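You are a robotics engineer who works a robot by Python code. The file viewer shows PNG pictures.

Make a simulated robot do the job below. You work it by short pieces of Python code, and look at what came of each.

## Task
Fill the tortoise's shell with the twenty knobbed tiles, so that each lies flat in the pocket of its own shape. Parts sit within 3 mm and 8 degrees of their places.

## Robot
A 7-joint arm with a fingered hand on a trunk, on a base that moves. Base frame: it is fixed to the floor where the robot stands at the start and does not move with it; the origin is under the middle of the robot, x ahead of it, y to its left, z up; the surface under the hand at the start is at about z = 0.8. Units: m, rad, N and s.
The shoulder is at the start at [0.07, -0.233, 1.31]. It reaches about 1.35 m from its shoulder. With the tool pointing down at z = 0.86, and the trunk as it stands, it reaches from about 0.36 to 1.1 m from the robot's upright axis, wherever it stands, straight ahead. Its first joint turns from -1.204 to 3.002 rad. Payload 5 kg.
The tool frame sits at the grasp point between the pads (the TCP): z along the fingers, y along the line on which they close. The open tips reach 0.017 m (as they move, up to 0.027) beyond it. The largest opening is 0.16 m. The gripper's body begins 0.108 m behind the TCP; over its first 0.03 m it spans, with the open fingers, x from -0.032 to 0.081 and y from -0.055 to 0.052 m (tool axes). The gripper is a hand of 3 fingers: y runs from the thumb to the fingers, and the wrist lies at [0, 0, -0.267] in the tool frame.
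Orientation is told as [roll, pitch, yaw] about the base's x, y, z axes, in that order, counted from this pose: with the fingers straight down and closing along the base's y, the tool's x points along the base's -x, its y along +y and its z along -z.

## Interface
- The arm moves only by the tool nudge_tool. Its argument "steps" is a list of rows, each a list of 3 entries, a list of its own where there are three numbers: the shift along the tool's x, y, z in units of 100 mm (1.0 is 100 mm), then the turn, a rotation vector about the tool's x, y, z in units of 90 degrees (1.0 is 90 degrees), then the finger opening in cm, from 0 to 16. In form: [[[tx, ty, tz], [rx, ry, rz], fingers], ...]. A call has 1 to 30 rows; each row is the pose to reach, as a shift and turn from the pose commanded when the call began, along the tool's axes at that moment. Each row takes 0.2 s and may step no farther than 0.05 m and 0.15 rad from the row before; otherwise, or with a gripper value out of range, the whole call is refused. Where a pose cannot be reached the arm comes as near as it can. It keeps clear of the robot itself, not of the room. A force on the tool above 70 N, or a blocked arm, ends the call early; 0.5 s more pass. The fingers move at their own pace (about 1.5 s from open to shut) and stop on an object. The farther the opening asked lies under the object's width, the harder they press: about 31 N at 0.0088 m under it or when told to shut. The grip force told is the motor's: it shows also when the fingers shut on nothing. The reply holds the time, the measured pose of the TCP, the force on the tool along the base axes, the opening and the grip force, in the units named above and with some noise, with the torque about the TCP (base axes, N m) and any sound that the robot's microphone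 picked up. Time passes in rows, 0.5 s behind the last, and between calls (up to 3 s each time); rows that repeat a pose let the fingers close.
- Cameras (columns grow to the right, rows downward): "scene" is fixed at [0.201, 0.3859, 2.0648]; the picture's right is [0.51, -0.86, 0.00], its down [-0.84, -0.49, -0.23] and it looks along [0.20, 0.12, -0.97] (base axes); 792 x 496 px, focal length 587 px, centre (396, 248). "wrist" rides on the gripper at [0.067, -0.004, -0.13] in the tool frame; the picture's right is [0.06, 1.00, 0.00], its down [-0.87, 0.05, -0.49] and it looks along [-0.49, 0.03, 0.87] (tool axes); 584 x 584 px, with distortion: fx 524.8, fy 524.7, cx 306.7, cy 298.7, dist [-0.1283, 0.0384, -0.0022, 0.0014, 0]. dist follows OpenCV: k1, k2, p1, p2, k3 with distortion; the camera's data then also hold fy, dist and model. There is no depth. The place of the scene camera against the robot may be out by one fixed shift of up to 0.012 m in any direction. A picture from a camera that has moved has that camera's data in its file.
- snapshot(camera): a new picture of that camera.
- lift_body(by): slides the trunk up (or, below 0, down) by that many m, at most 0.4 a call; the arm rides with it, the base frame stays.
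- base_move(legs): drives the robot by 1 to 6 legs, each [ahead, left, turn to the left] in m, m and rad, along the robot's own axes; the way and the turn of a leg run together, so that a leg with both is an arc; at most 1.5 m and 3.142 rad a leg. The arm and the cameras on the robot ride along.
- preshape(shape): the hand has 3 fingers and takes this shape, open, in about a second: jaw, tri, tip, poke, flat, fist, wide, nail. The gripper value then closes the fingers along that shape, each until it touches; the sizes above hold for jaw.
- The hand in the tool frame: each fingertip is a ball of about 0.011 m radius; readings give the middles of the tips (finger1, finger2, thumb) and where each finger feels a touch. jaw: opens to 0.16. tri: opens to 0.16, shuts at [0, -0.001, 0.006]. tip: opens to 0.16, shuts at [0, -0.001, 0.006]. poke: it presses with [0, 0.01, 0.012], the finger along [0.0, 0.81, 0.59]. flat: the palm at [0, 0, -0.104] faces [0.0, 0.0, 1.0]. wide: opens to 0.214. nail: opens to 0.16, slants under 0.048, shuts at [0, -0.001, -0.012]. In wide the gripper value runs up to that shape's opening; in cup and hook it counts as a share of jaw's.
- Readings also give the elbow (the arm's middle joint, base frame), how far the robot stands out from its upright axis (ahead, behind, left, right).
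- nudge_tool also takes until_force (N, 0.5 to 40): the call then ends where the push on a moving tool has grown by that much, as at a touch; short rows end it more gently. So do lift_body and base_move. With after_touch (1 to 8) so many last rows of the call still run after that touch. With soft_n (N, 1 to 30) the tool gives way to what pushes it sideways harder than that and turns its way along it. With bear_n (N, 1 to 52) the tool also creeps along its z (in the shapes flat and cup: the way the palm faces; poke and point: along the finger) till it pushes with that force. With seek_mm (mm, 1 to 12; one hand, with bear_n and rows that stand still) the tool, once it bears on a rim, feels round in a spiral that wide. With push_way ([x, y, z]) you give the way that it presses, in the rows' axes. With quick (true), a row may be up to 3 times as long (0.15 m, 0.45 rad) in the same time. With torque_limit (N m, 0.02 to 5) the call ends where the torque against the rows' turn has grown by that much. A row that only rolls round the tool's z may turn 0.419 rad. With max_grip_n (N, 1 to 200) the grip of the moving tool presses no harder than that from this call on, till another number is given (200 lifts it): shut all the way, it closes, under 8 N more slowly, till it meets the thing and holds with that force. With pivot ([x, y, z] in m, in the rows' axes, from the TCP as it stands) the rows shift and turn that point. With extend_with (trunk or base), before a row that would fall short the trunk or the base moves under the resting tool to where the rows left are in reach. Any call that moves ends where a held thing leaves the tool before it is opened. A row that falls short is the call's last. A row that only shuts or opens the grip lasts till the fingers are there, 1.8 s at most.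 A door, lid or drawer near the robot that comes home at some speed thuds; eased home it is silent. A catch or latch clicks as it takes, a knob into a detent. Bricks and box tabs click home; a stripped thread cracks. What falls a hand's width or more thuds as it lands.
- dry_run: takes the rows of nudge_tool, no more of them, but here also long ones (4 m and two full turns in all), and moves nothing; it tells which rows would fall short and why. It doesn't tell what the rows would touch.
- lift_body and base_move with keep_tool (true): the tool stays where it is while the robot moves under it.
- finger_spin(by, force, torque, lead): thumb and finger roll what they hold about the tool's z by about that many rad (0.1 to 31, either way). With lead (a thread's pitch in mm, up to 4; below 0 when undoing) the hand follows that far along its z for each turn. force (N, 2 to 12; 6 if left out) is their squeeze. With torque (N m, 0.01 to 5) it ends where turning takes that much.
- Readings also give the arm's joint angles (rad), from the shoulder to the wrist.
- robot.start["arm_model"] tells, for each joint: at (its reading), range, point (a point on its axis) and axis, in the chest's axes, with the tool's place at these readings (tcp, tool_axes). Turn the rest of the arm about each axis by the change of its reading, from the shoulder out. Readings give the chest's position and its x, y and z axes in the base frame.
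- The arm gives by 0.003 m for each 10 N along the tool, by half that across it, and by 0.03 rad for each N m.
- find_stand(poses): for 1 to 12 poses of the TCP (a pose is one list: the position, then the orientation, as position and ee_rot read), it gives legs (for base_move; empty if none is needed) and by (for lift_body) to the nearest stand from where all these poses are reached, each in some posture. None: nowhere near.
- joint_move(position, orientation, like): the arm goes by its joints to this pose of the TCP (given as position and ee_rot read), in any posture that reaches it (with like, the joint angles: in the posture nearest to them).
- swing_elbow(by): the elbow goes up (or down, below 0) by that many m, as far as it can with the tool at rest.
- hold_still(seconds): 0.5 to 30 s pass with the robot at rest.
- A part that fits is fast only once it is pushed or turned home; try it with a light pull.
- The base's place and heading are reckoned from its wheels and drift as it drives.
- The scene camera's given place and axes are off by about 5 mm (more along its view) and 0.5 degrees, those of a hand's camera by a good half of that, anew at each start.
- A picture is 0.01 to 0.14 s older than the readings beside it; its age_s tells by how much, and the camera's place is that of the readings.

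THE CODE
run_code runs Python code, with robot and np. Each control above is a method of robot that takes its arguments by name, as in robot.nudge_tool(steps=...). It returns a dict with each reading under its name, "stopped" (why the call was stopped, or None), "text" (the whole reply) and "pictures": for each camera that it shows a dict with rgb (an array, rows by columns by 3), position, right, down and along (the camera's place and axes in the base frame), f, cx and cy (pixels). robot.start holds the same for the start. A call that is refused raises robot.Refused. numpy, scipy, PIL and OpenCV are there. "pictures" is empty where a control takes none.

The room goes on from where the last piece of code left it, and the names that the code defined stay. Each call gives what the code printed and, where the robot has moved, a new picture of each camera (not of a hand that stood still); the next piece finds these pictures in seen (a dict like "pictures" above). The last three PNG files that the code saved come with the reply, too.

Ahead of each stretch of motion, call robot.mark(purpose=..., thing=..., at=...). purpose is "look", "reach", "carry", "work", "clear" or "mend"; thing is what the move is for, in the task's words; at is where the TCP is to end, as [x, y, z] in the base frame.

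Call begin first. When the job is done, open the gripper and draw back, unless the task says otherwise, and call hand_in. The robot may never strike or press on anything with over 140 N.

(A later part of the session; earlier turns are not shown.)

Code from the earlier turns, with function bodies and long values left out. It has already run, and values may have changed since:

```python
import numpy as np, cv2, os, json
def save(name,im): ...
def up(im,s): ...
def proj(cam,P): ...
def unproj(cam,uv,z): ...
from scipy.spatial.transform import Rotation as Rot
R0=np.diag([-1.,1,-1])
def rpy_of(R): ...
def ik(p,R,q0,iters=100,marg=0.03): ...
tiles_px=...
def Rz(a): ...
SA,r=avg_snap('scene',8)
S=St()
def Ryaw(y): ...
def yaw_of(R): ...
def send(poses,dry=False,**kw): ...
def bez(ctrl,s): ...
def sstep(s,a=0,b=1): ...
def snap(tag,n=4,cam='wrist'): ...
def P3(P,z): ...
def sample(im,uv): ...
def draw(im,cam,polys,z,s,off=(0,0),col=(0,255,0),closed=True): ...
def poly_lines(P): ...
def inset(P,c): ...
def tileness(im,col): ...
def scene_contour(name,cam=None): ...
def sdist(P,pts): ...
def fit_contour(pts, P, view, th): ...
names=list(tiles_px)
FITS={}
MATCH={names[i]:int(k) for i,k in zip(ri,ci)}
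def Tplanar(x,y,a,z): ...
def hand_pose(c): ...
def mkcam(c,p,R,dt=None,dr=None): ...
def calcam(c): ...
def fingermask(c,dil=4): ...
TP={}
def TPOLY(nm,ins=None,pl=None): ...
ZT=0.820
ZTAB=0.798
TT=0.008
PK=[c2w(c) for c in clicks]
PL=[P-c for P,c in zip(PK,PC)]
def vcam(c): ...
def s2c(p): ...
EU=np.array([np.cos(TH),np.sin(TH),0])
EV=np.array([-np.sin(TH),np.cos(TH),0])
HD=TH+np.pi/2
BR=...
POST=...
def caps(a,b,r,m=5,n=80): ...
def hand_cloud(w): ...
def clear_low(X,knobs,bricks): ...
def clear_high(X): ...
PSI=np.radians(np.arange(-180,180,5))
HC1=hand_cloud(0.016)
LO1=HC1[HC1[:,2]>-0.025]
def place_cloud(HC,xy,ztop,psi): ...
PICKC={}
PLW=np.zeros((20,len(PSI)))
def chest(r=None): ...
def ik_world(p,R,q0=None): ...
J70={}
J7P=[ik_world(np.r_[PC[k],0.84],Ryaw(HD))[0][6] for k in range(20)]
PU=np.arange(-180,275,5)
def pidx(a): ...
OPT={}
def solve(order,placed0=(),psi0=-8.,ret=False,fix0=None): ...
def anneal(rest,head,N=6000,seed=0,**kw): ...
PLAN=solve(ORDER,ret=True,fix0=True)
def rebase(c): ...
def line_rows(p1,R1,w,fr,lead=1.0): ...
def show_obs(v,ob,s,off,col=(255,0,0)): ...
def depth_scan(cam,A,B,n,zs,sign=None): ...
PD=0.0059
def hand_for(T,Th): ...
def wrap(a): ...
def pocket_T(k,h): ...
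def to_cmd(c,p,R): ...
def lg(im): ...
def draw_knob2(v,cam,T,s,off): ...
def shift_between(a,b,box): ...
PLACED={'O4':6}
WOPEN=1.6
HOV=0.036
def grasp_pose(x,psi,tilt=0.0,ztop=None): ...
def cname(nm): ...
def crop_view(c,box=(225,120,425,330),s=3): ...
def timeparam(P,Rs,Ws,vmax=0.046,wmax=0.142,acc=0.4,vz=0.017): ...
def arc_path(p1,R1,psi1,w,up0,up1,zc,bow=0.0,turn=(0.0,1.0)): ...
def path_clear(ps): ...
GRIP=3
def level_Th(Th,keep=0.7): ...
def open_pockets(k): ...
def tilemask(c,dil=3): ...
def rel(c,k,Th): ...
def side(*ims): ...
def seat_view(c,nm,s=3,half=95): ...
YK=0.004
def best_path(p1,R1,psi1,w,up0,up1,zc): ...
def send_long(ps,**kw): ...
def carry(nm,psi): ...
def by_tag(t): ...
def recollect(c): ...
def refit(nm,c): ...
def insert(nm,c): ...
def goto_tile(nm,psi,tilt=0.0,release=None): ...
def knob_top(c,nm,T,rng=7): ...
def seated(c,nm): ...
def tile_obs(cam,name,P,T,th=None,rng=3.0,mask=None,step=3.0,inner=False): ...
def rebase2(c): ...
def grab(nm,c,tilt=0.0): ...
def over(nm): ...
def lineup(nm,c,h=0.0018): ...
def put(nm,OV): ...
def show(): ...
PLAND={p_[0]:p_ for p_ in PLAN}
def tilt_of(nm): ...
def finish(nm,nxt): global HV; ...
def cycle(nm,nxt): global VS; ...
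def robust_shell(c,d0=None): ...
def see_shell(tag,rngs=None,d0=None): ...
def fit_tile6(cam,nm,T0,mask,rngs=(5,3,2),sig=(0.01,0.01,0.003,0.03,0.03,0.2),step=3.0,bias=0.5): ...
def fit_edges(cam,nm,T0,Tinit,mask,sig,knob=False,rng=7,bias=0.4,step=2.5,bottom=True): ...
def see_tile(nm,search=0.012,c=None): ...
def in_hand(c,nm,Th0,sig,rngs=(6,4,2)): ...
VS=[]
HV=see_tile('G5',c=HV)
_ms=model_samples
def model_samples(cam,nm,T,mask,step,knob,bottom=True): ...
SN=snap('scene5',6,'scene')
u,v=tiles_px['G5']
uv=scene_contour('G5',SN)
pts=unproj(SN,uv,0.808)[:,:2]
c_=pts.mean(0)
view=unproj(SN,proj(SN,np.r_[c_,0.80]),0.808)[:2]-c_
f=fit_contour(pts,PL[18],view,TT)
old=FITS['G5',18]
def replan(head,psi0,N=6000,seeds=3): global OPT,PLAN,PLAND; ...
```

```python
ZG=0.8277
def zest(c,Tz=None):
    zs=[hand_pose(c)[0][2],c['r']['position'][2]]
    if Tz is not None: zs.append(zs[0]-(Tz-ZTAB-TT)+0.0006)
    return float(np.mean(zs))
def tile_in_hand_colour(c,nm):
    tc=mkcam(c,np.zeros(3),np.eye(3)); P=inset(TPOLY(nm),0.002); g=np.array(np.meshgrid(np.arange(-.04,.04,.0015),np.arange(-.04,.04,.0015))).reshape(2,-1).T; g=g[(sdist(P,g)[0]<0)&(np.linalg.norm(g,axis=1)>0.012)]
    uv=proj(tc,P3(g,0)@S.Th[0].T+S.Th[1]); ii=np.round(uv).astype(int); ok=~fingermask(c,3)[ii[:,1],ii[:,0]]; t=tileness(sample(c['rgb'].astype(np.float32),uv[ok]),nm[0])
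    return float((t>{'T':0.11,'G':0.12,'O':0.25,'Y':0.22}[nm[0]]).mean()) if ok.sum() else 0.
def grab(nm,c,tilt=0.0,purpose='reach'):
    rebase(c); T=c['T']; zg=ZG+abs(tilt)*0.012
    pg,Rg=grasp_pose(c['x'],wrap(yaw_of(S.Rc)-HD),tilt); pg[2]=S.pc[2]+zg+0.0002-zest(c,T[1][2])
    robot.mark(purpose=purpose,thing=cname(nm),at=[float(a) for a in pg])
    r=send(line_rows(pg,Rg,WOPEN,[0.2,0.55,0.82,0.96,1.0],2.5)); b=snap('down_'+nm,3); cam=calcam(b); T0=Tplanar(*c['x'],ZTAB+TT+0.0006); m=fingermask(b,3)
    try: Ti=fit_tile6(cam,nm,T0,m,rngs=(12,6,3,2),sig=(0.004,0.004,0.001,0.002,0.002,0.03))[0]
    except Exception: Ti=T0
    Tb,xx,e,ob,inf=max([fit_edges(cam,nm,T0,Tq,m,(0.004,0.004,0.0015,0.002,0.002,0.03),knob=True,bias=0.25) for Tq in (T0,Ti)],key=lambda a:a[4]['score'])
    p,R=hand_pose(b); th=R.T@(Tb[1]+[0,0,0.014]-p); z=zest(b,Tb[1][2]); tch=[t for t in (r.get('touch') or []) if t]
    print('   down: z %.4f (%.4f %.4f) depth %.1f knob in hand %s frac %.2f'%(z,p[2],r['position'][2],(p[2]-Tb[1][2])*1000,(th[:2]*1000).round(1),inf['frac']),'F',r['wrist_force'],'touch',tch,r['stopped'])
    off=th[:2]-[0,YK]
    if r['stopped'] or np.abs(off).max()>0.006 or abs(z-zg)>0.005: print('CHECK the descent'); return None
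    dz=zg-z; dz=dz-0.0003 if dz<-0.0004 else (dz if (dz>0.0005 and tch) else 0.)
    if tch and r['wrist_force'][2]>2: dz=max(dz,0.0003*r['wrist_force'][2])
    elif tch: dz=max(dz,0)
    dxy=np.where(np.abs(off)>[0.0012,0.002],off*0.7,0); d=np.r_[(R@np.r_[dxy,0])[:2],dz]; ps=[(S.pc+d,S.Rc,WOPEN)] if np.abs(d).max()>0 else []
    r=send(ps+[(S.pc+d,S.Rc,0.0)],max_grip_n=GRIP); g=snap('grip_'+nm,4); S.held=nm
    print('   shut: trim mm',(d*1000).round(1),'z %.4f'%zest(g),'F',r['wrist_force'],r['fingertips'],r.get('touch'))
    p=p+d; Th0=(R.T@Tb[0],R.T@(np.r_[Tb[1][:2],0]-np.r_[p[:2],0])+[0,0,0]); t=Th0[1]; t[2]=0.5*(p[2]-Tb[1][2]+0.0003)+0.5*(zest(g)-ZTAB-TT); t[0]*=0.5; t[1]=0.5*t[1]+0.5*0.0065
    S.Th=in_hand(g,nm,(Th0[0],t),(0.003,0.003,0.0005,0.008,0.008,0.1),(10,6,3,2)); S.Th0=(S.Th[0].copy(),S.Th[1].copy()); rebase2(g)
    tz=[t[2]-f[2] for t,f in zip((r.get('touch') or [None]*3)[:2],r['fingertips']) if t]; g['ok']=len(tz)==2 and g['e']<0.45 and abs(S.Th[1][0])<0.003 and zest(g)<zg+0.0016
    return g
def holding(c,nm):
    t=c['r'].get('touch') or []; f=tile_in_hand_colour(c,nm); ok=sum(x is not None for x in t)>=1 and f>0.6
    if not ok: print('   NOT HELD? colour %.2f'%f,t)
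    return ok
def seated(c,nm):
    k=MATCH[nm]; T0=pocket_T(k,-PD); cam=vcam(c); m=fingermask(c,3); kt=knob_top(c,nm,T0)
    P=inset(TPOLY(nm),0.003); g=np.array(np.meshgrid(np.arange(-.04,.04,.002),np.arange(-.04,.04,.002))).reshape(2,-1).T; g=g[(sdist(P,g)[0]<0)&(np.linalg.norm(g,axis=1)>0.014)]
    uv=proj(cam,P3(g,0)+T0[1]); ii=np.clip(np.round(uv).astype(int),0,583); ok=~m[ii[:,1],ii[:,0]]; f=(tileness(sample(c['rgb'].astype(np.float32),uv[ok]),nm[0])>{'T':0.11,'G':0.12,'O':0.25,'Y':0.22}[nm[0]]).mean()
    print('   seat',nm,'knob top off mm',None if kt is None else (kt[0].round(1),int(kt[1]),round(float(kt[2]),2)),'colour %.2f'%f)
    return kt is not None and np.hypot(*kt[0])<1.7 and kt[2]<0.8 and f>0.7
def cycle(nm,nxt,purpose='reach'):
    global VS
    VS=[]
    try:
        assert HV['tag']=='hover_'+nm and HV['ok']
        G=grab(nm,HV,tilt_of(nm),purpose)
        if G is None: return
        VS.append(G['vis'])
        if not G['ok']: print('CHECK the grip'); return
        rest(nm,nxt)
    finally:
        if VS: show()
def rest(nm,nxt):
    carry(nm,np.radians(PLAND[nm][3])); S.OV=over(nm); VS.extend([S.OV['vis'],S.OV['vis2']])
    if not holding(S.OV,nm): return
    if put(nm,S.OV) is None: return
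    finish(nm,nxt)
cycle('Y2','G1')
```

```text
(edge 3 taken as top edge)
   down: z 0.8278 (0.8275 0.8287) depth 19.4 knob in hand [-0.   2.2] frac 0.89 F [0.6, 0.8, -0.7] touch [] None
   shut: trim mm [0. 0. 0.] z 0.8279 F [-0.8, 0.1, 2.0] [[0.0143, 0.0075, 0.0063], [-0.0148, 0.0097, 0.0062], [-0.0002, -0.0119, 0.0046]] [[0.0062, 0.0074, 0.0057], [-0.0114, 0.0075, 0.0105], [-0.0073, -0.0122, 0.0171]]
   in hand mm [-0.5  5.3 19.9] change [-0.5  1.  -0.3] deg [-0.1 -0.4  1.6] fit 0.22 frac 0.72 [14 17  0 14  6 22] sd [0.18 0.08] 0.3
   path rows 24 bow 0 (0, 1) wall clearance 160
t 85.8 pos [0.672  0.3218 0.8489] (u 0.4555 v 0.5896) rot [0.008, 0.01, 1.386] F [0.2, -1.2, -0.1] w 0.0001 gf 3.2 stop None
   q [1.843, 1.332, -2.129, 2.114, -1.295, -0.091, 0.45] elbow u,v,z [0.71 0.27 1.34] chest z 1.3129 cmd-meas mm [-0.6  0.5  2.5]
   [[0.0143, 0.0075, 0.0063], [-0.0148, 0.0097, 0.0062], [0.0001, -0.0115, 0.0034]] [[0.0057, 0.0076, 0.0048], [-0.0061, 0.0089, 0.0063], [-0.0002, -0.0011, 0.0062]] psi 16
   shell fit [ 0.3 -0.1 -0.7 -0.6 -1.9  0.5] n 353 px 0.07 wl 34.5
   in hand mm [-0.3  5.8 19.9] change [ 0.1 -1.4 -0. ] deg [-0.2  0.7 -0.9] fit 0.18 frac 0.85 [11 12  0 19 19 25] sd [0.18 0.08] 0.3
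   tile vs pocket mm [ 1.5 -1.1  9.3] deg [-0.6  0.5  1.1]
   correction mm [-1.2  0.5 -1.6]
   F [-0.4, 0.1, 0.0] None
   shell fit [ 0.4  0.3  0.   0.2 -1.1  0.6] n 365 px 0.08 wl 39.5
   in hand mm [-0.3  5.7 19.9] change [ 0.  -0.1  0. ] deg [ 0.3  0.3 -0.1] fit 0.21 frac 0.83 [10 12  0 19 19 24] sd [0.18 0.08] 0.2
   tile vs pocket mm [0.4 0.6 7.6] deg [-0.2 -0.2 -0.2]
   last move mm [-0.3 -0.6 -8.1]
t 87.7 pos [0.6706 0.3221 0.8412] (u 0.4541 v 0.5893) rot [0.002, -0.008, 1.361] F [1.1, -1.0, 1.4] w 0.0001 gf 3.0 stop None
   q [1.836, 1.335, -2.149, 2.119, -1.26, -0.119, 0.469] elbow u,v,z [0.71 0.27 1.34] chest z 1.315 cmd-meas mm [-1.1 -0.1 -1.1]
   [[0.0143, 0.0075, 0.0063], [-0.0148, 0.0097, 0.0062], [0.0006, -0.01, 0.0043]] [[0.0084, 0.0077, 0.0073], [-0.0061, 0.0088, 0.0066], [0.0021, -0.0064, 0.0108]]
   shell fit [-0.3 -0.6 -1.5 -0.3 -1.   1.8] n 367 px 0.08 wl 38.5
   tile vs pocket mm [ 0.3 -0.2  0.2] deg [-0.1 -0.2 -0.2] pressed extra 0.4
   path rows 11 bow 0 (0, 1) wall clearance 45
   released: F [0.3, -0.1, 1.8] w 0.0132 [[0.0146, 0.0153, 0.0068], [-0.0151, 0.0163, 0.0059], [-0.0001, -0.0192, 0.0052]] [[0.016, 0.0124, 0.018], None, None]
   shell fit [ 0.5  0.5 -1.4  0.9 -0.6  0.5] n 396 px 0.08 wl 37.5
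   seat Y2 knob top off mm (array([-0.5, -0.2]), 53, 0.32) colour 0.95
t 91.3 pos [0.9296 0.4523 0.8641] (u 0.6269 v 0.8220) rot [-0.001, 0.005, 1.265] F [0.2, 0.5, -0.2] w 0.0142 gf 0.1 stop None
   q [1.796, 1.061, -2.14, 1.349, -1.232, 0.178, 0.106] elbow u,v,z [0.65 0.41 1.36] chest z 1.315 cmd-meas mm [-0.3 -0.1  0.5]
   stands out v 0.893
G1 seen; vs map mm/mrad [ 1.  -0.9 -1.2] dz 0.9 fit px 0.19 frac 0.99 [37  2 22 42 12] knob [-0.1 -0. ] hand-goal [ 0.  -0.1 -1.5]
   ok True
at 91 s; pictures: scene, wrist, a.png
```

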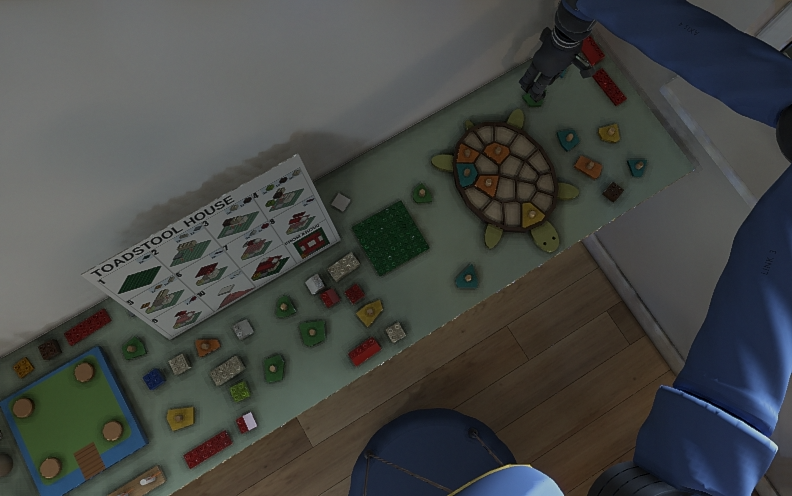

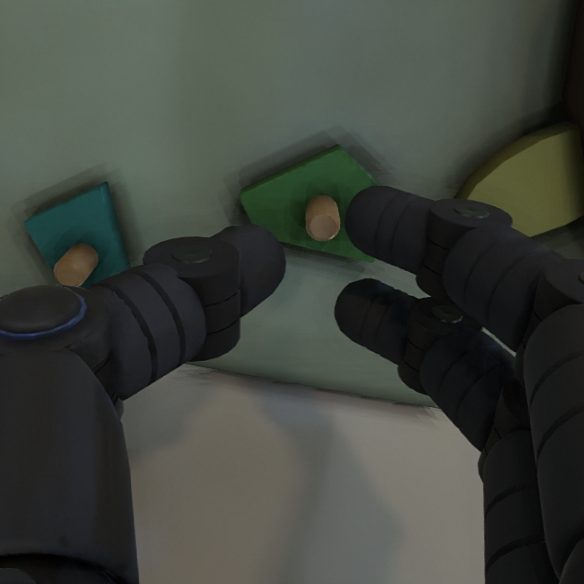

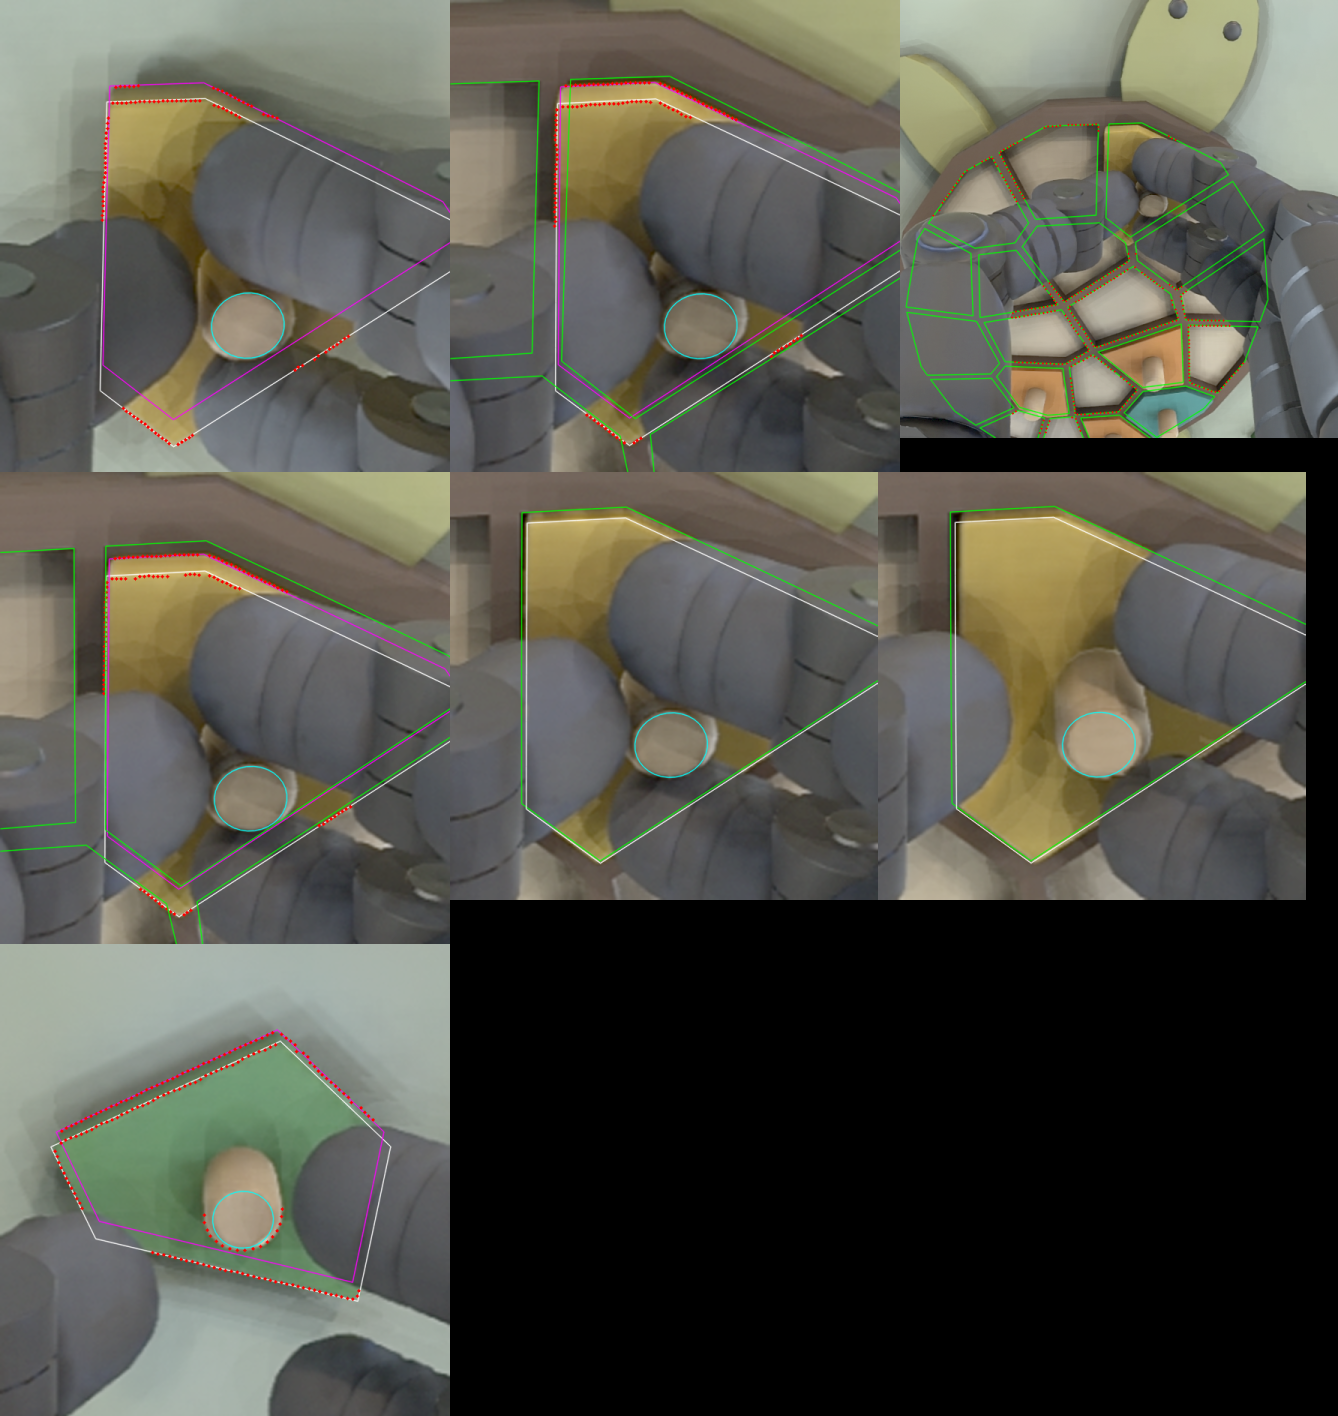

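```python
ZG=0.8280; HPL=0.0055
cycle('G1','G6')
```

```text
down: z 0.8297 (0.8298 0.8295) depth 22.0 knob in hand [-0.   4.4] frac 0.84 F [0.6, -0.6, -0.1] touch [] None
   shut: trim mm [ 0.  0. -2.] z 0.8280 F [0.1, 0.7, 0.4] [[0.0149, 0.0081, 0.0057], [-0.0151, 0.0073, 0.006], [0.0007, -0.0096, 0.0044]] [[0.0061, 0.0089, 0.0048], [-0.0059, 0.008, 0.0055], [-0.001, 0.0006, 0.0063]]
   in hand mm [-0.3  7.6 20.5] change [-0.4  2.2  0. ] deg [0.1 0.3 0.5] fit 0.15 frac 0.75 [14  2 12 62  4] sd [0.18 0.11] 0.2
   path rows 13 bow 0 (0, 1) wall clearance 43
t 97.2 pos [0.7129 0.459  0.8534] (u 0.4303 v 0.7306) rot [0.003, -0.008, 0.066] F [-0.3, 0.5, 0.5] w 0.0 gf 2.8 stop None
   q [1.74, 1.11, -2.004, 1.855, -1.279, -0.017, 1.744] elbow u,v,z [0.66 0.39 1.34] chest z 1.3102 cmd-meas mm [-0.3 -1.3 -0.8]
   [[0.0149, 0.0081, 0.0057], [-0.0155, 0.006, 0.0062], [0.0007, -0.0096, 0.0044]] [[0.0061, 0.0092, 0.0048], [-0.0062, 0.0066, 0.0054], [-0.0024, 0.0009, 0.0051]] psi -59
   shell fit [-1.4  0.6 -0.2  0.1 -0.3  1.5] n 433 px 0.11 wl 37.5
   in hand mm [-0.3  7.9 20.3] change [ 0.1  0.2 -0.2] deg [ 0.3  0.3 -0.1] fit 0.08 frac 0.86 [ 2  1 13 62  3] sd [0.17 0.1 ] 0.3
   tile vs pocket mm [ 0.6  1.8 11.4] deg [-0.2 -0.  -0. ]
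   correction mm [-0.4 -1.3 -3.8]
   F [-0.9, -0.1, 0.2] None
   shell fit [ 0.   1.1 -0.1 -0.1  0.1 -0.3] n 417 px 0.12 wl 40.5
   in hand mm [-0.3  7.9 20.3] change [-0.   0.  -0.2] deg [0.3 0.2 0.1] fit 0.09 frac 0.83 [ 1  0 12 62  3] sd [0.17 0.1 ] 0.3
   tile vs pocket mm [ 0.4 -0.6  8.2] deg [-0.5  0.2 -0.1]
   last move mm [-0.4  0.4 -8.7]
t 99.3 pos [0.7118 0.4567 0.8411] (u 0.4304 v 0.7280) rot [0.015, -0.008, 0.065] F [0.8, -1.1, 2.0] w 0.0 gf 3.1 stop None
   q [1.719, 1.117, -2.002, 1.859, -1.257, -0.037, 1.738] elbow u,v,z [0.66 0.39 1.33] chest z 1.3102 cmd-meas mm [ 0.7 -0.6 -0.5]
   [[0.0149, 0.0081, 0.0057], [-0.0155, 0.006, 0.0062], [0.0007, -0.0096, 0.0044]] [[0.0056, 0.0098, 0.005], [-0.0054, 0.0074, 0.0054], [0.0024, -0.006, 0.0145]]
   shell fit [ 0.6 -0.  -0.6  1.1  0.2 -1.8] n 429 px 0.12 wl 38.5
   tile vs pocket mm [-0.3  0.2  0.1] deg [ 0.2  0.1 -0.1] pressed extra 0.4
Traceback (most recent call last):
  File "code60", line 59, in rest
    finish(nm,nxt)
    ~~~~~~^^^^^^^^
  File "code50", line 40, in finish
    r=goto_tile(nxt,np.radians(PLAND[nxt][2]),tilt_of(nxt),release=nm); VS.append(S.openvis[0])
  File "code48", line 7, in goto_tile
    try: ps,psi1=best_path(p1,Rg,psi,WOPEN,0.025,0.003,0.884)
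                 ~~~~~~~~~^^^^^^^^^^^^^^^^^^^^^^^^^^^^^^^^^^^
  File "code45", line 9, in best_path
    if not out: raise RuntimeError('no clear path')
                ^^^^^^^^^^^^^^^^^^^^^^^^^^^^^^^^^^^
RuntimeError: no clear path
at 99 s; pictures: scene, wrist, a.png
```

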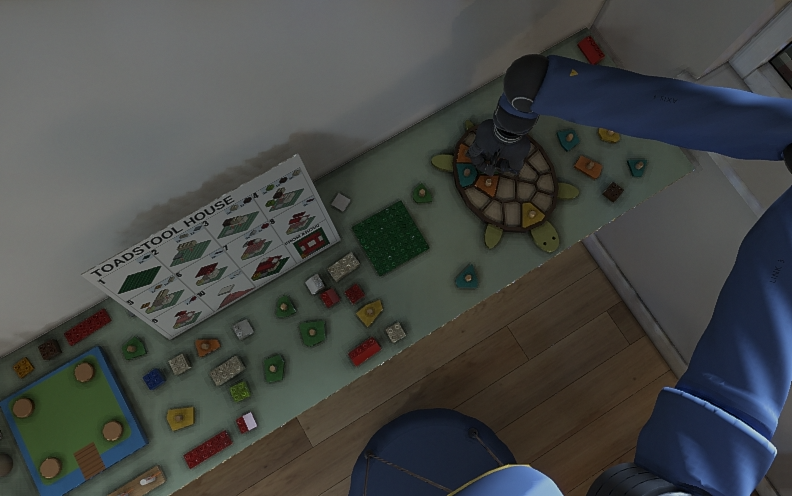

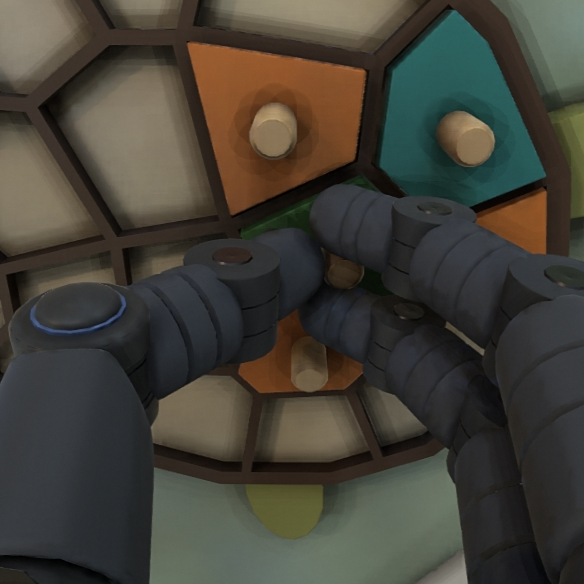

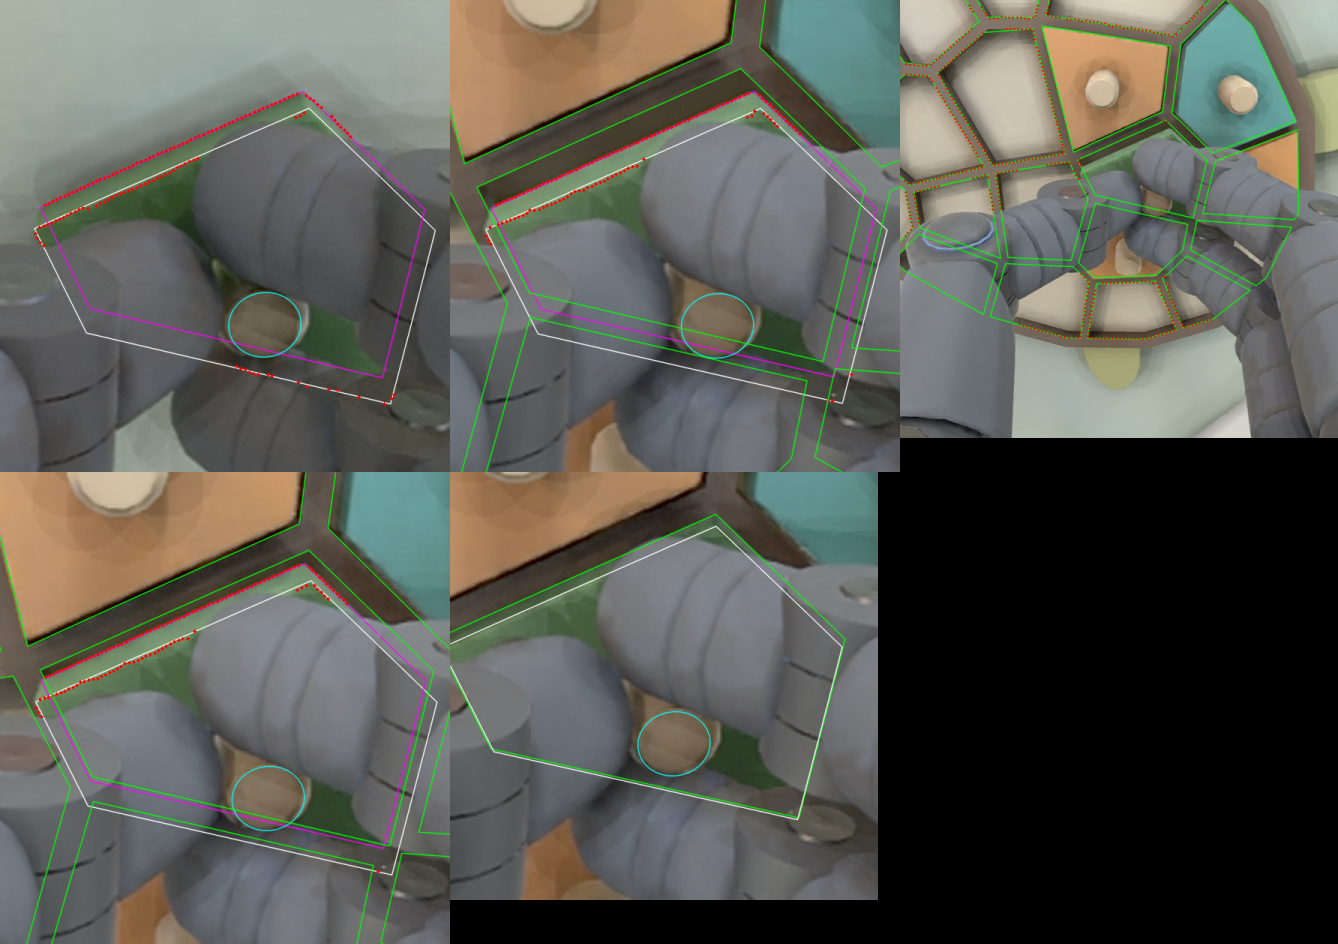

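```python
def arc_path(p1,R1,psi1,w,up0,up1,zc,bow=(0.,0.),turn=(0.0,1.0)):
    p0=S.pc; Z=np.array([0,0,1.]); D=np.linalg.norm((p1-p0)[:2]); h=np.r_[(p1-p0)[:2]/max(D,1e-9),0]
    e0=rpy_of(S.Rc); e1=rpy_of(R1); e0[2]=HD+S.psi+wrap(e0[2]-HD-S.psi); e1[2]=HD+psi1+wrap(e1[2]-HD-psi1)
    f0=p0*[1,1,0]; f1=p1*[1,1,0]; ta=min(D/3,0.06) if bow[0]>0.09 else D/3; tb=min(D/3,0.03) if bow[1]>0.09 else D/3
    H=bez([f0,f0+h*ta-EV*bow[0],f1-h*tb-EV*bow[1],f1],np.linspace(0,1,600)); LH=np.r_[0,np.cumsum(np.linalg.norm(np.diff(H,axis=0),axis=1))]; D=LH[-1]
    za=p0[2]+up0; zb=p1[2]+up1; a=zc-za; b=zc-zb; ra=min(0.06,D*0.42); rb=min(0.08,D*0.5); s=np.linspace(0,1,80)
    A=bez([[0,za],[0,za+a*0.7],[ra*0.3,zc],[ra,zc]],s); B=bez([[D-rb,zc],[D-rb*0.25,zc],[D,zb+b*0.8],[D,zb]],s)
    Q=np.concatenate([A,np.linspace(A[-1],B[0],162)[1:-1],B]); M=np.c_[np.interp(Q[:,0],LH,H[:,0]),np.interp(Q[:,0],LH,H[:,1]),Q[:,1]]
    d=np.diff(M,axis=0); L=np.r_[0,np.cumsum(np.hypot(np.linalg.norm(d[:,:2],axis=1)/0.046,d[:,2]/0.017))]; f=np.clip((L/L[-1]-turn[0])/(turn[1]-turn[0]),0,1); f=0.65*f+0.35*sstep(f)
    P=np.concatenate([np.linspace(p0,M[0],20,endpoint=False),M,np.linspace(M[-1],p1,21)[1:]]); f=np.r_[np.zeros(20),f,np.ones(20)]
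    Rs=Rot.from_euler('xyz',e0+(e1-e0)*f[:,None]).as_matrix()@R0
    return timeparam(P,Rs,np.full(len(P),w)),e1[2]-HD
def lagged(ps):
    """rough shape of the real, corner-cutting way"""
    full=[(S.pc,S.Rc,0)]*2+ps+[ps[-1]]*2; out=[]
    for i in range(1,len(full)-1): out.append((0.3*full[i-1][0]+0.4*full[i][0]+0.3*full[i+1][0],full[i][1],0))
    return out
def best_path(p1,R1,psi1,w,up0,up1,zc):
    ends=min(path_clear([(S.pc,S.Rc,w)]),path_clear([(p1,R1,w)])); out=[]; need=min(0.032,ends-0.004)
    bows=sorted([(a,b) for a in (0,0.04,0.08,0.12,0.17) for b in (0,0.04,0.08,0.12,0.17)],key=lambda x:x[0]+x[1])
    for bow in bows:
        for turn in ((0,1),(0.15,1),(0,0.85),(0.3,1),(0,0.7)):
            ps,psi=arc_path(p1,R1,psi1,w,up0,up1,zc,bow,turn); c=path_clear(ps)
            if c>=need and path_clear(lagged(ps))>=need: out.append((len(ps)+sum(bow)*15,bow,turn,c,ps,psi)); break
        if out and (out[0][2]==(0,1) or len(out)>3): break
    if not out: raise RuntimeError('no clear path')
    _,bow,turn,c,ps,psi=min(out,key=lambda o:o[0])
    print('   path rows',len(ps),'bow',bow,turn,'wall clearance %.0f'%(c*1000)); return ps,psi
_fm=fingermask
def fingermask(c,dil=4):
    m=_fm(c,dil)
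    if c.get('r') and c['r']['width']<0.04:
        tc=mkcam(c,np.zeros(3),np.eye(3)); g=np.zeros((584,584),np.uint8)
        for i,t in enumerate(c['r']['fingertips']):
            t=np.array(t); e=t+([0,0.019,-0.016] if i<2 else [0,-0.012,-0.022])
            cv2.fillConvexPoly(g,cv2.convexHull(np.round(proj(tc,caps(t,e,0.0098,2,100))).astype(np.int32)),1)
        m=m|(g>0)
    return m
def model_samples(cam,nm,T,mask,step,knob,bottom=True):
    o=_ms(cam,nm,T,mask,step,knob,bottom); N=np.array([l[0] for l in poly_lines(TPOLY(nm))]); i=o[:,1]==0
    o[i,2:4]-=0.00035*N[o[i,0].astype(int)]; return o
def over(nm):
    k=MATCH[nm]; c=see_shell('over_%d'%k); t=S.Th[1].copy(); t[2]=S.Th0[1][2]
    dR=S.Th0[0].T@S.Th[0]; Rp=S.Th0[0]@Rz(np.arctan2(dR[1,0],dR[0,0]))
    S.Th=in_hand(c,nm,(Rp,t),(0.002,0.002,0.0005,0.01,0.01,0.06),(8,5,3,2)); a,b=rel(c,k,S.Th); print('   tile vs pocket mm',a.round(1),'deg',b.round(1)); c['rel']=(a,b)
    draw(c['vis'],vcam(c),PK,ZT,3,(225,130)); v=lg(c['rgb']); draw(v,vcam(c),PK,ZT,1)
    for o in c['wob']: cv2.circle(v,tuple(np.round(o[3:5]).astype(int)),1,(255,0,0),-1)
    c['vis2']=v
    c['ok']=bool(c['e']<0.35 and (c['n']>=4).sum()>=2 and c['n'].sum()>=35 and c['es']<0.3 and len(c['wob'])>50 and np.abs(c['d'][:3]).max()<0.005); return c
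del PLACED['G1']
pg,Rg=grasp_pose(TP['G6'],np.radians(-59)); ps,_=best_path(pg+[0,0,HOV],Rg,np.radians(-59),WOPEN,0.025,0.003,0.884); print(np.round([(p@EU,p@EV,p[2]) for p,R,w in ps],3).tolist()); print(send(ps[:30],dry=True)['text'])
print(send([(pg,Rg,1.6)],dry=True)['text'])
```

```text
Traceback (most recent call last):
  File "code62", line 52, in <module>
    pg,Rg=grasp_pose(TP['G6'],np.radians(-59)); ps,_=best_path(pg+[0,0,HOV],Rg,np.radians(-59),WOPEN,0.025,0.003,0.884); print(np.round([(p@EU,p@EV,p[2]) for p,R,w in ps],3).tolist()); print(send(ps[:30],dry=True)['text'])
                                                     ~~~~~~~~~^^^^^^^^^^^^^^^^^^^^^^^^^^^^^^^^^^^^^^^^^^^^^^^^^^^^^^^^^
  File "code62", line 27, in best_path
    if not out: raise RuntimeError('no clear path')
                ^^^^^^^^^^^^^^^^^^^^^^^^^^^^^^^^^^^
RuntimeError: no clear path
at 99 s; pictures: none, as the robot has not moved
```

```python
print(TP['G6'][:2]@EU[:2],TP['G6'][:2]@EV[:2],POST,path_clear([(pg+[0,0,HOV],Rg,0)]),path_clear([(pg,Rg,0)]))
for bow in ((0.08,0.17),(0.17,0.17),(0.12,0.25)):
    ps,_=arc_path(pg+[0,0,HOV],Rg,np.radians(-59),WOPEN,0.025,0.003,0.884,bow)
    print(bow,[(round(p@EU,2),round(p@EV,2),round(path_clear([(p,R,w)])*1000)) for p,R,w in ps[-14:]])
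```

```text
-0.4350716240948792 0.7814885053234196 {'u0': np.float64(-0.3678722116208419), 'u1': np.float64(0.06083598080271429), 'v0': np.float64(0.7594571389886996), 'v1': np.float64(0.867911263291898), 'h': 0.27} 0.04699434206691608 0.039507270040849876
(0.08, 0.17) [(np.float64(0.03), np.float64(0.67), 58), (np.float64(-0.02), np.float64(0.67), 61), (np.float64(-0.06), np.float64(0.67), 62), (np.float64(-0.11), np.float64(0.66), 63), (np.float64(-0.15), np.float64(0.67), 62), (np.float64(-0.2), np.float64(0.67), 60), (np.float64(-0.24), np.float64(0.67), 56), (np.float64(-0.28), np.float64(0.68), 49), (np.float64(-0.33), np.float64(0.69), 40), (np.float64(-0.37), np.float64(0.71), 29), (np.float64(-0.41), np.float64(0.73), 40), (np.float64(-0.43), np.float64(0.76), 47), (np.float64(-0.43), np.float64(0.78), 48), (np.float64(-0.43), np.float64(0.78), 47)]
(0.17, 0.17) [(np.float64(0.04), np.float64(0.62), 100), (np.float64(-0.01), np.float64(0.63), 99), (np.float64(-0.05), np.float64(0.63), 96), (np.float64(-0.1), np.float64(0.63), 91), (np.float64(-0.15), np.float64(0.64), 85), (np.float64(-0.19), np.float64(0.65), 78), (np.float64(-0.24), np.float64(0.66), 69), (np.float64(-0.28), np.float64(0.67), 58), (np.float64(-0.32), np.float64(0.68), 44), (np.float64(-0.36), np.float64(0.7), 28), (np.float64(-0.4), np.float64(0.73), 37), (np.float64(-0.43), np.float64(0.76), 47), (np.float64(-0.43), np.float64(0.78), 48), (np.float64(-0.43), np.float64(0.78), 47)]
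(0.12, 0.25) [(np.float64(0.0), np.float64(0.62), 109), (np.float64(-0.04), np.float64(0.61), 109), (np.float64(-0.09), np.float64(0.62), 108), (np.float64(-0.13), np.float64(0.62), 106), (np.float64(-0.18), np.float64(0.62), 102), (np.float64(-0.22), np.float64(0.63), 96), (np.float64(-0.26), np.float64(0.64), 87), (np.float64(-0.31), np.float64(0.65), 75), (np.float64(-0.35), np.float64(0.67), 58), (np.float64(-0.38), np.float64(0.69), 46), (np.float64(-0.41), np.float64(0.73), 49), (np.float64(-0.43), np.float64(0.76), 49), (np.float64(-0.43), np.float64(0.78), 48), (np.float64(-0.43), np.float64(0.78), 47)]
at 99 s; pictures: none, as the robot has not moved
```

```python
def best_path(p1,R1,psi1,w,up0,up1,zc):
    ends=min(path_clear([(S.pc,S.Rc,w)]),path_clear([(p1,R1,w)])); out=[]; need=min(0.032,ends-0.004)
    B=(0,0.04,0.08,0.15,0.24); bows=sorted([(a,b) for a in B for b in B],key=lambda x:x[0]+x[1])
    for bow in bows:
        for turn in ((0,1),(0.15,1),(0,0.85),(0.3,1),(0,0.7)):
            ps,psi=arc_path(p1,R1,psi1,w,up0,up1,zc,bow,turn); c=path_clear(ps)
            if c>=need and path_clear(lagged(ps))>=need: out.append((len(ps)+sum(bow)*15,bow,turn,c,ps,psi)); break
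        if out and (out[0][2]==(0,1) or len(out)>3): break
    if not out: raise RuntimeError('no clear path')
    _,bow,turn,c,ps,psi=min(out,key=lambda o:o[0])
    print('   path rows',len(ps),'bow',bow,turn,'wall clearance %.0f'%(c*1000)); return ps,psi
ps,_=best_path(pg+[0,0,HOV],Rg,np.radians(-59),WOPEN,0.025,0.003,0.884); t1=send(ps[:30],dry=True)['text']; t2=send([(pg,Rg,1.6)],dry=True)['text']; print(t1,t2)
if 'every row is in reach' in t1 and 'every row is in reach' in t2:
    VS=[]; finish('G1','G6'); show()
```

```text
path rows 25 bow (0, 0.24) (0, 1) wall clearance 38
every row is in reach
fingertips at the last pose, as now bent (base frame): [[-0.053, 0.898, 0.861], [-0.023, 0.898, 0.861], [-0.037, 0.882, 0.863]] every row is in reach
fingertips at the last pose, as now bent (base frame): [[-0.053, 0.898, 0.825], [-0.023, 0.899, 0.825], [-0.037, 0.883, 0.827]]
   path rows 25 bow (0, 0.24) (0, 1) wall clearance 37
   released: F [-0.3, 1.5, 4.3] w 0.0117 [[0.0151, 0.0167, 0.0052], [-0.015, 0.0179, 0.0074], [-0.0002, -0.0157, 0.0044]] [None, [-0.0086, 0.0161, 0.0192], [0.0036, -0.0175, 0.0178]]
   shell fit [ 1.3  1.  -0.5  0.5 -1.3  1.1] n 424 px 0.09 wl 40.5
   seat G1 knob top off mm (array([-0.5, -0.2]), 52, 0.24) colour 0.91
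t 106.3 pos [-0.0362  0.8924  0.8671] (u -0.4336 v 0.7808) rot [0.003, -0.002, 0.073] F [0.1, -0.1, 0.9] w 0.0154 gf 0.1 stop None
   q [1.667, -0.333, -1.934, 1.145, -1.241, 0.236, 2.512] elbow u,v,z [-0.04  0.65  1.35] chest z 1.3155 cmd-meas mm [-0.7 -2.7 -2.5]
   stands out v 0.844
G6 seen; vs map mm/mrad [ 2.2 -2.4 11.1] dz 2.6 fit px 0.18 frac 0.96 [24 41  2 20 10] knob [ 0. -0.] hand-goal [1.  1.4 3.6]
   ok False
at 106 s; pictures: scene, wrist, a.png
```

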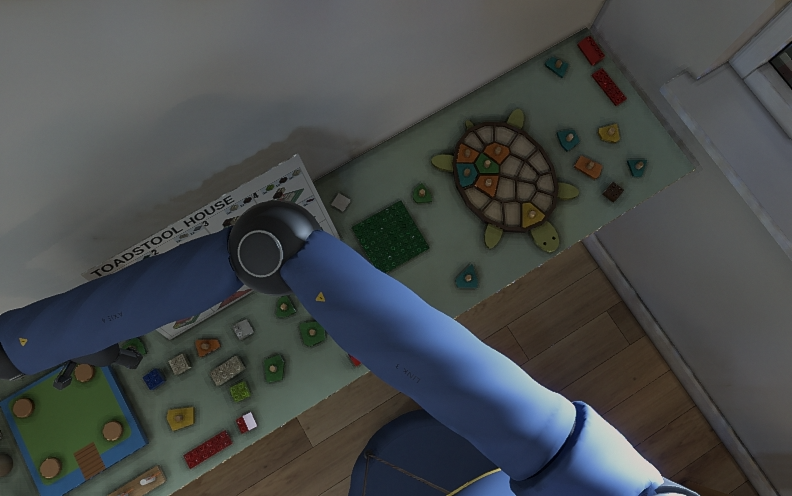

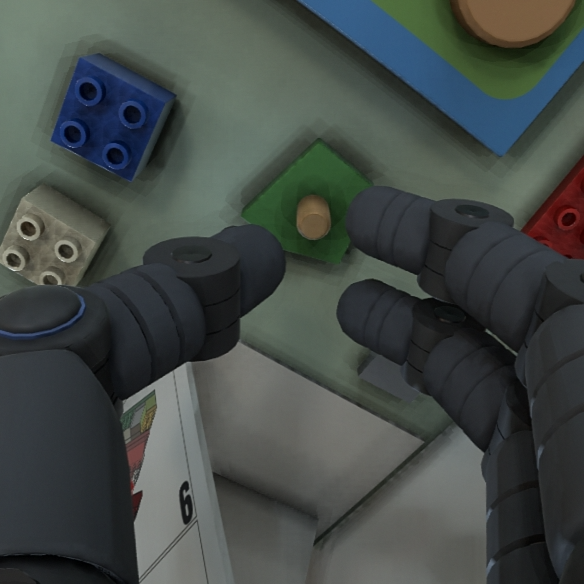

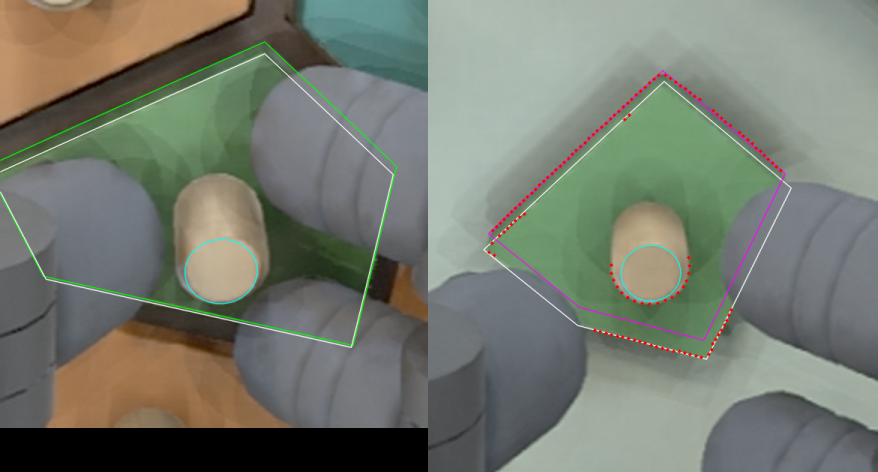

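```python
def j7_path(ps):
    q=np.array(S.r['joint angles']); cp,A=chest(); out=[]
    for p,R,w in ps:
        yaw=yaw_of(R); psi=S.psi+wrap(yaw-HD-S.psi) if not out else psi+wrap(yaw-HD-psi)
        q[6]=0.5; q,e=ik(A.T@(p-cp),A.T@Ryaw(HD+0.3),q,15); out.append(q[6]+0.3-psi)
    return np.array(out)
def best_path(p1,R1,psi1,w,up0,up1,zc):
    ends=min(path_clear([(S.pc,S.Rc,w)]),path_clear([(p1,R1,w)])); out=[]; need=min(0.032,ends-0.004)
    B=(0,0.04,0.08,0.15,0.24); bows=sorted([(a,b) for a in B for b in B],key=lambda x:x[0]+x[1])
    for bow in bows:
        for turn in ((0,1),(0.15,1),(0,0.85),(0.3,1),(0,0.7),(0.5,1),(0,0.5),(0.65,1),(0,0.35)):
            ps,psi=arc_path(p1,R1,psi1,w,up0,up1,zc,bow,turn); c=path_clear(ps)
            if c>=need and path_clear(lagged(ps))>=need:
                j=j7_path(ps)
                if np.abs(j).max()<2.92: out.append((len(ps)+sum(bow)*15,bow,turn,c,ps,psi,j)); break
        if out and (out[0][2]==(0,1) or len(out)>3): break
    if not out: raise RuntimeError('no clear path')
    _,bow,turn,c,ps,psi,j=min(out,key=lambda o:o[0]); t=send(ps[:30],dry=True)['text']
    print('   path rows',len(ps),'bow',bow,turn,'wall clearance %.0f'%(c*1000),'j7 %.2f..%.2f'%(j.min(),j.max()))
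    if 'every row is in reach' not in t: raise RuntimeError(t)
    return ps,psi
HV['ok']=True
cycle('G6','O2')
```

```text
down: z 0.8286 (0.8279 0.8287) depth 21.3 knob in hand [-0.8  4.4] frac 0.87 F [0.4, -0.8, 0.4] touch [] None
   shut: trim mm [ 0.   0.  -0.9] z 0.8268 F [-0.5, 0.6, -0.3] [[0.0146, 0.0102, 0.0056], [-0.0149, 0.0091, 0.006], [-0.0004, -0.0089, 0.0038]] [[0.0056, 0.0086, 0.0056], [-0.006, 0.0097, 0.0049], [0.0003, -0.0013, 0.006]]
   in hand mm [ 0.   6.7 20.1] change [0.4 1.2 0. ] deg [ 0.1 -0.1 -2.6] fit 0.15 frac 0.99 [19 45  0  0  7] sd [0.17 0.1 ] 0.3
   path rows 28 bow (0.24, 0) (0.5, 1) wall clearance 40 j7 2.40..2.81
t 115.4 pos [0.6997 0.3107 0.8515] (u 0.4852 v 0.5922) rot [-0.001, 0.003, -1.038] F [-0.8, -0.6, 0.7] w 0.0 gf 2.9 stop None
   q [1.829, 1.377, -2.096, 2.08, -1.307, -0.093, 2.798] elbow u,v,z [0.71 0.25 1.33] chest z 1.3126 cmd-meas mm [0.9 1.6 0.7]
   [[0.0149, 0.0085, 0.0064], [-0.0148, 0.007, 0.0058], [0.0004, -0.0074, 0.0041]] [[0.0062, 0.009, 0.0048], [-0.0071, 0.0065, 0.0042], [-0.0005, 0.0019, 0.0048]] psi -123
   shell fit [ 0.1  2.4 -0.2 -1.1  1.1 -1.6] n 247 px 0.10 wl 44.5
   in hand mm [-0.1  8.7 20.2] change [0.1 1.5 0. ] deg [-0.1 -0.4  2.4] fit 0.12 frac 1.00 [23 46  0  0  0] sd [0.17 0.1 ] 0.3
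   tile vs pocket mm [ 1.1  0.  10.5] deg [-0.2 -0.2 -2.3]
   NOT HELD? colour 0.18 [[0.0062, 0.009, 0.0048], [-0.0071, 0.0065, 0.0042], [-0.0005, 0.0019, 0.0048]]
at 115 s; pictures: scene, wrist, a.png
```

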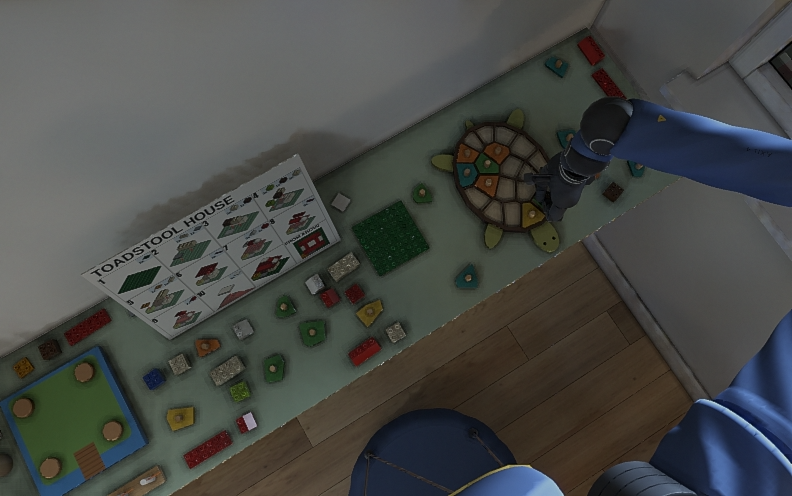

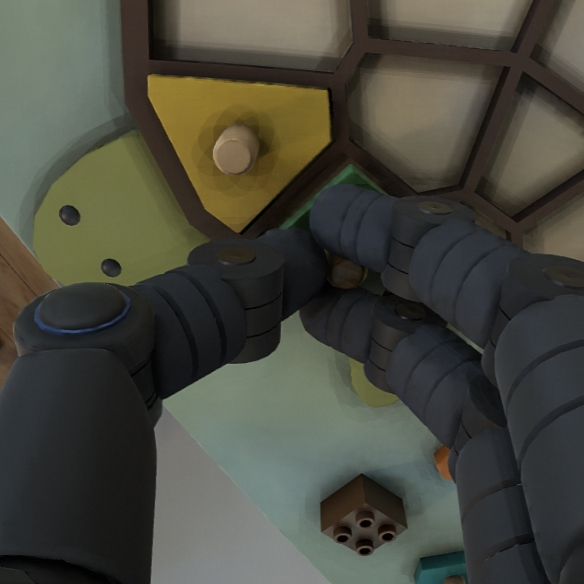

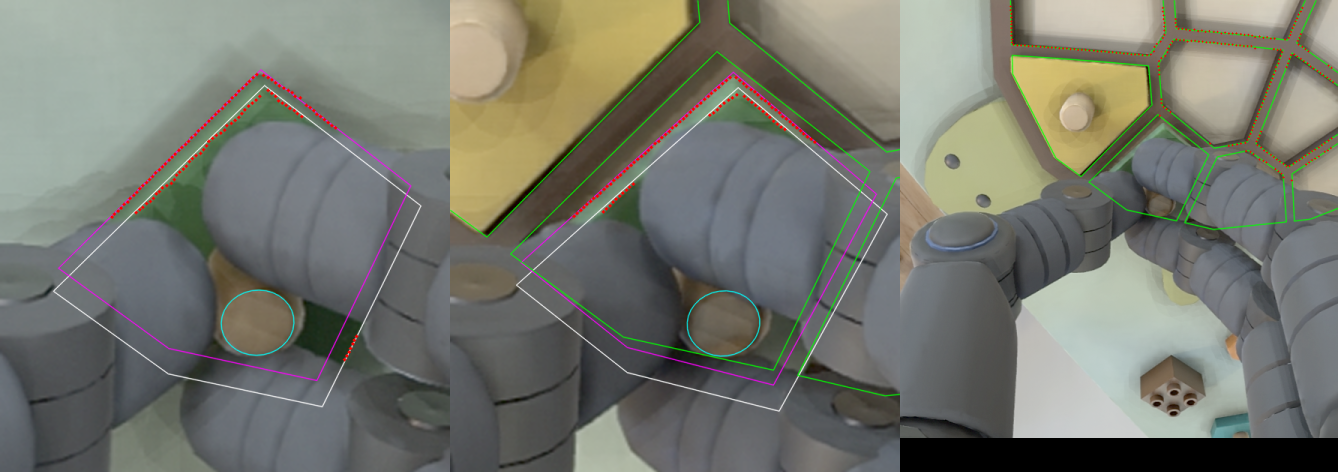

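```python
def holding(c,nm):
    t=c['r'].get('touch') or []; n=sum(x is not None for x in t); f=tile_in_hand_colour(c,nm); ok=n>=2 or (n>=1 and f>0.6)
    if not ok: print('   NOT HELD? colour %.2f'%f,t)
    return ok
def resume(nm,nxt):
    global VS
    VS=[]
    try:
        if put(nm,S.OV) is not None: finish(nm,nxt)
    finally:
        if VS: show()
resume('G6','O2')
```

```text
correction mm [-0.6 -0.3 -2.8]
   F [0.3, -0.3, 0.1] None
   shell fit [ 2.   0.4 -0.3 -0.5  2.2  2.7] n 220 px 0.10 wl 44.5
   in hand mm [-0.1  8.7 20.2] change [-0.1 -0.   0. ] deg [ 0.  -0.3  0.1] fit 0.11 frac 1.00 [22 46  0  0  0] sd [0.17 0.1 ] 0.3
   tile vs pocket mm [-0.7 -0.5  7.7] deg [ 0.1  0.3 -0.3]
   last move mm [ 0.6  0.5 -8.2]
t 117.7 pos [0.6988 0.3122 0.8416] (u 0.4838 v 0.5931) rot [0.002, 0.007, -0.997] F [-0.7, -0.5, 1.4] w 0.0 gf 3.1 stop None
   q [1.808, 1.377, -2.098, 2.073, -1.283, -0.105, 2.749] elbow u,v,z [0.71 0.25 1.33] chest z 1.3126 cmd-meas mm [-1.2 -1.5 -0.9]
   [[0.0149, 0.0085, 0.0064], [-0.0148, 0.007, 0.0058], [0.0004, -0.0074, 0.0041]] [[0.006, 0.0074, 0.0046], [-0.0074, 0.0068, 0.0035], [-0.0035, -0.0016, 0.0095]]
   shell fit [ 1.9  1.7 -0.4 -4.5  0.6 -1.3] n 225 px 0.10 wl 44.5
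   tile vs pocket mm [0.3 0.9 0.1] deg [-0.1 -0.   0.1] pressed extra 0.4
   path rows 8 bow (0, 0) (0, 1) wall clearance 177 j7 2.25..2.76
   released: F [0.2, -0.8, 3.8] w 0.0131 [[0.0152, 0.0158, 0.0068], [-0.0147, 0.0165, 0.0064], [0.0, -0.0176, 0.0042]] [[0.0187, 0.0145, 0.0183], [-0.0198, 0.0146, 0.0183], [-0.0053, -0.0184, 0.0186]]
   shell fit [ 1.7  1.4 -1.2 -9.6  2.1 -0.8] n 225 px 0.10 wl 42.5
   seat G6 knob top off mm (array([-0.1,  0.7]), 53, 0.37) colour 0.56
NOT SEATED?
at 118 s; pictures: scene, wrist, a.png
```

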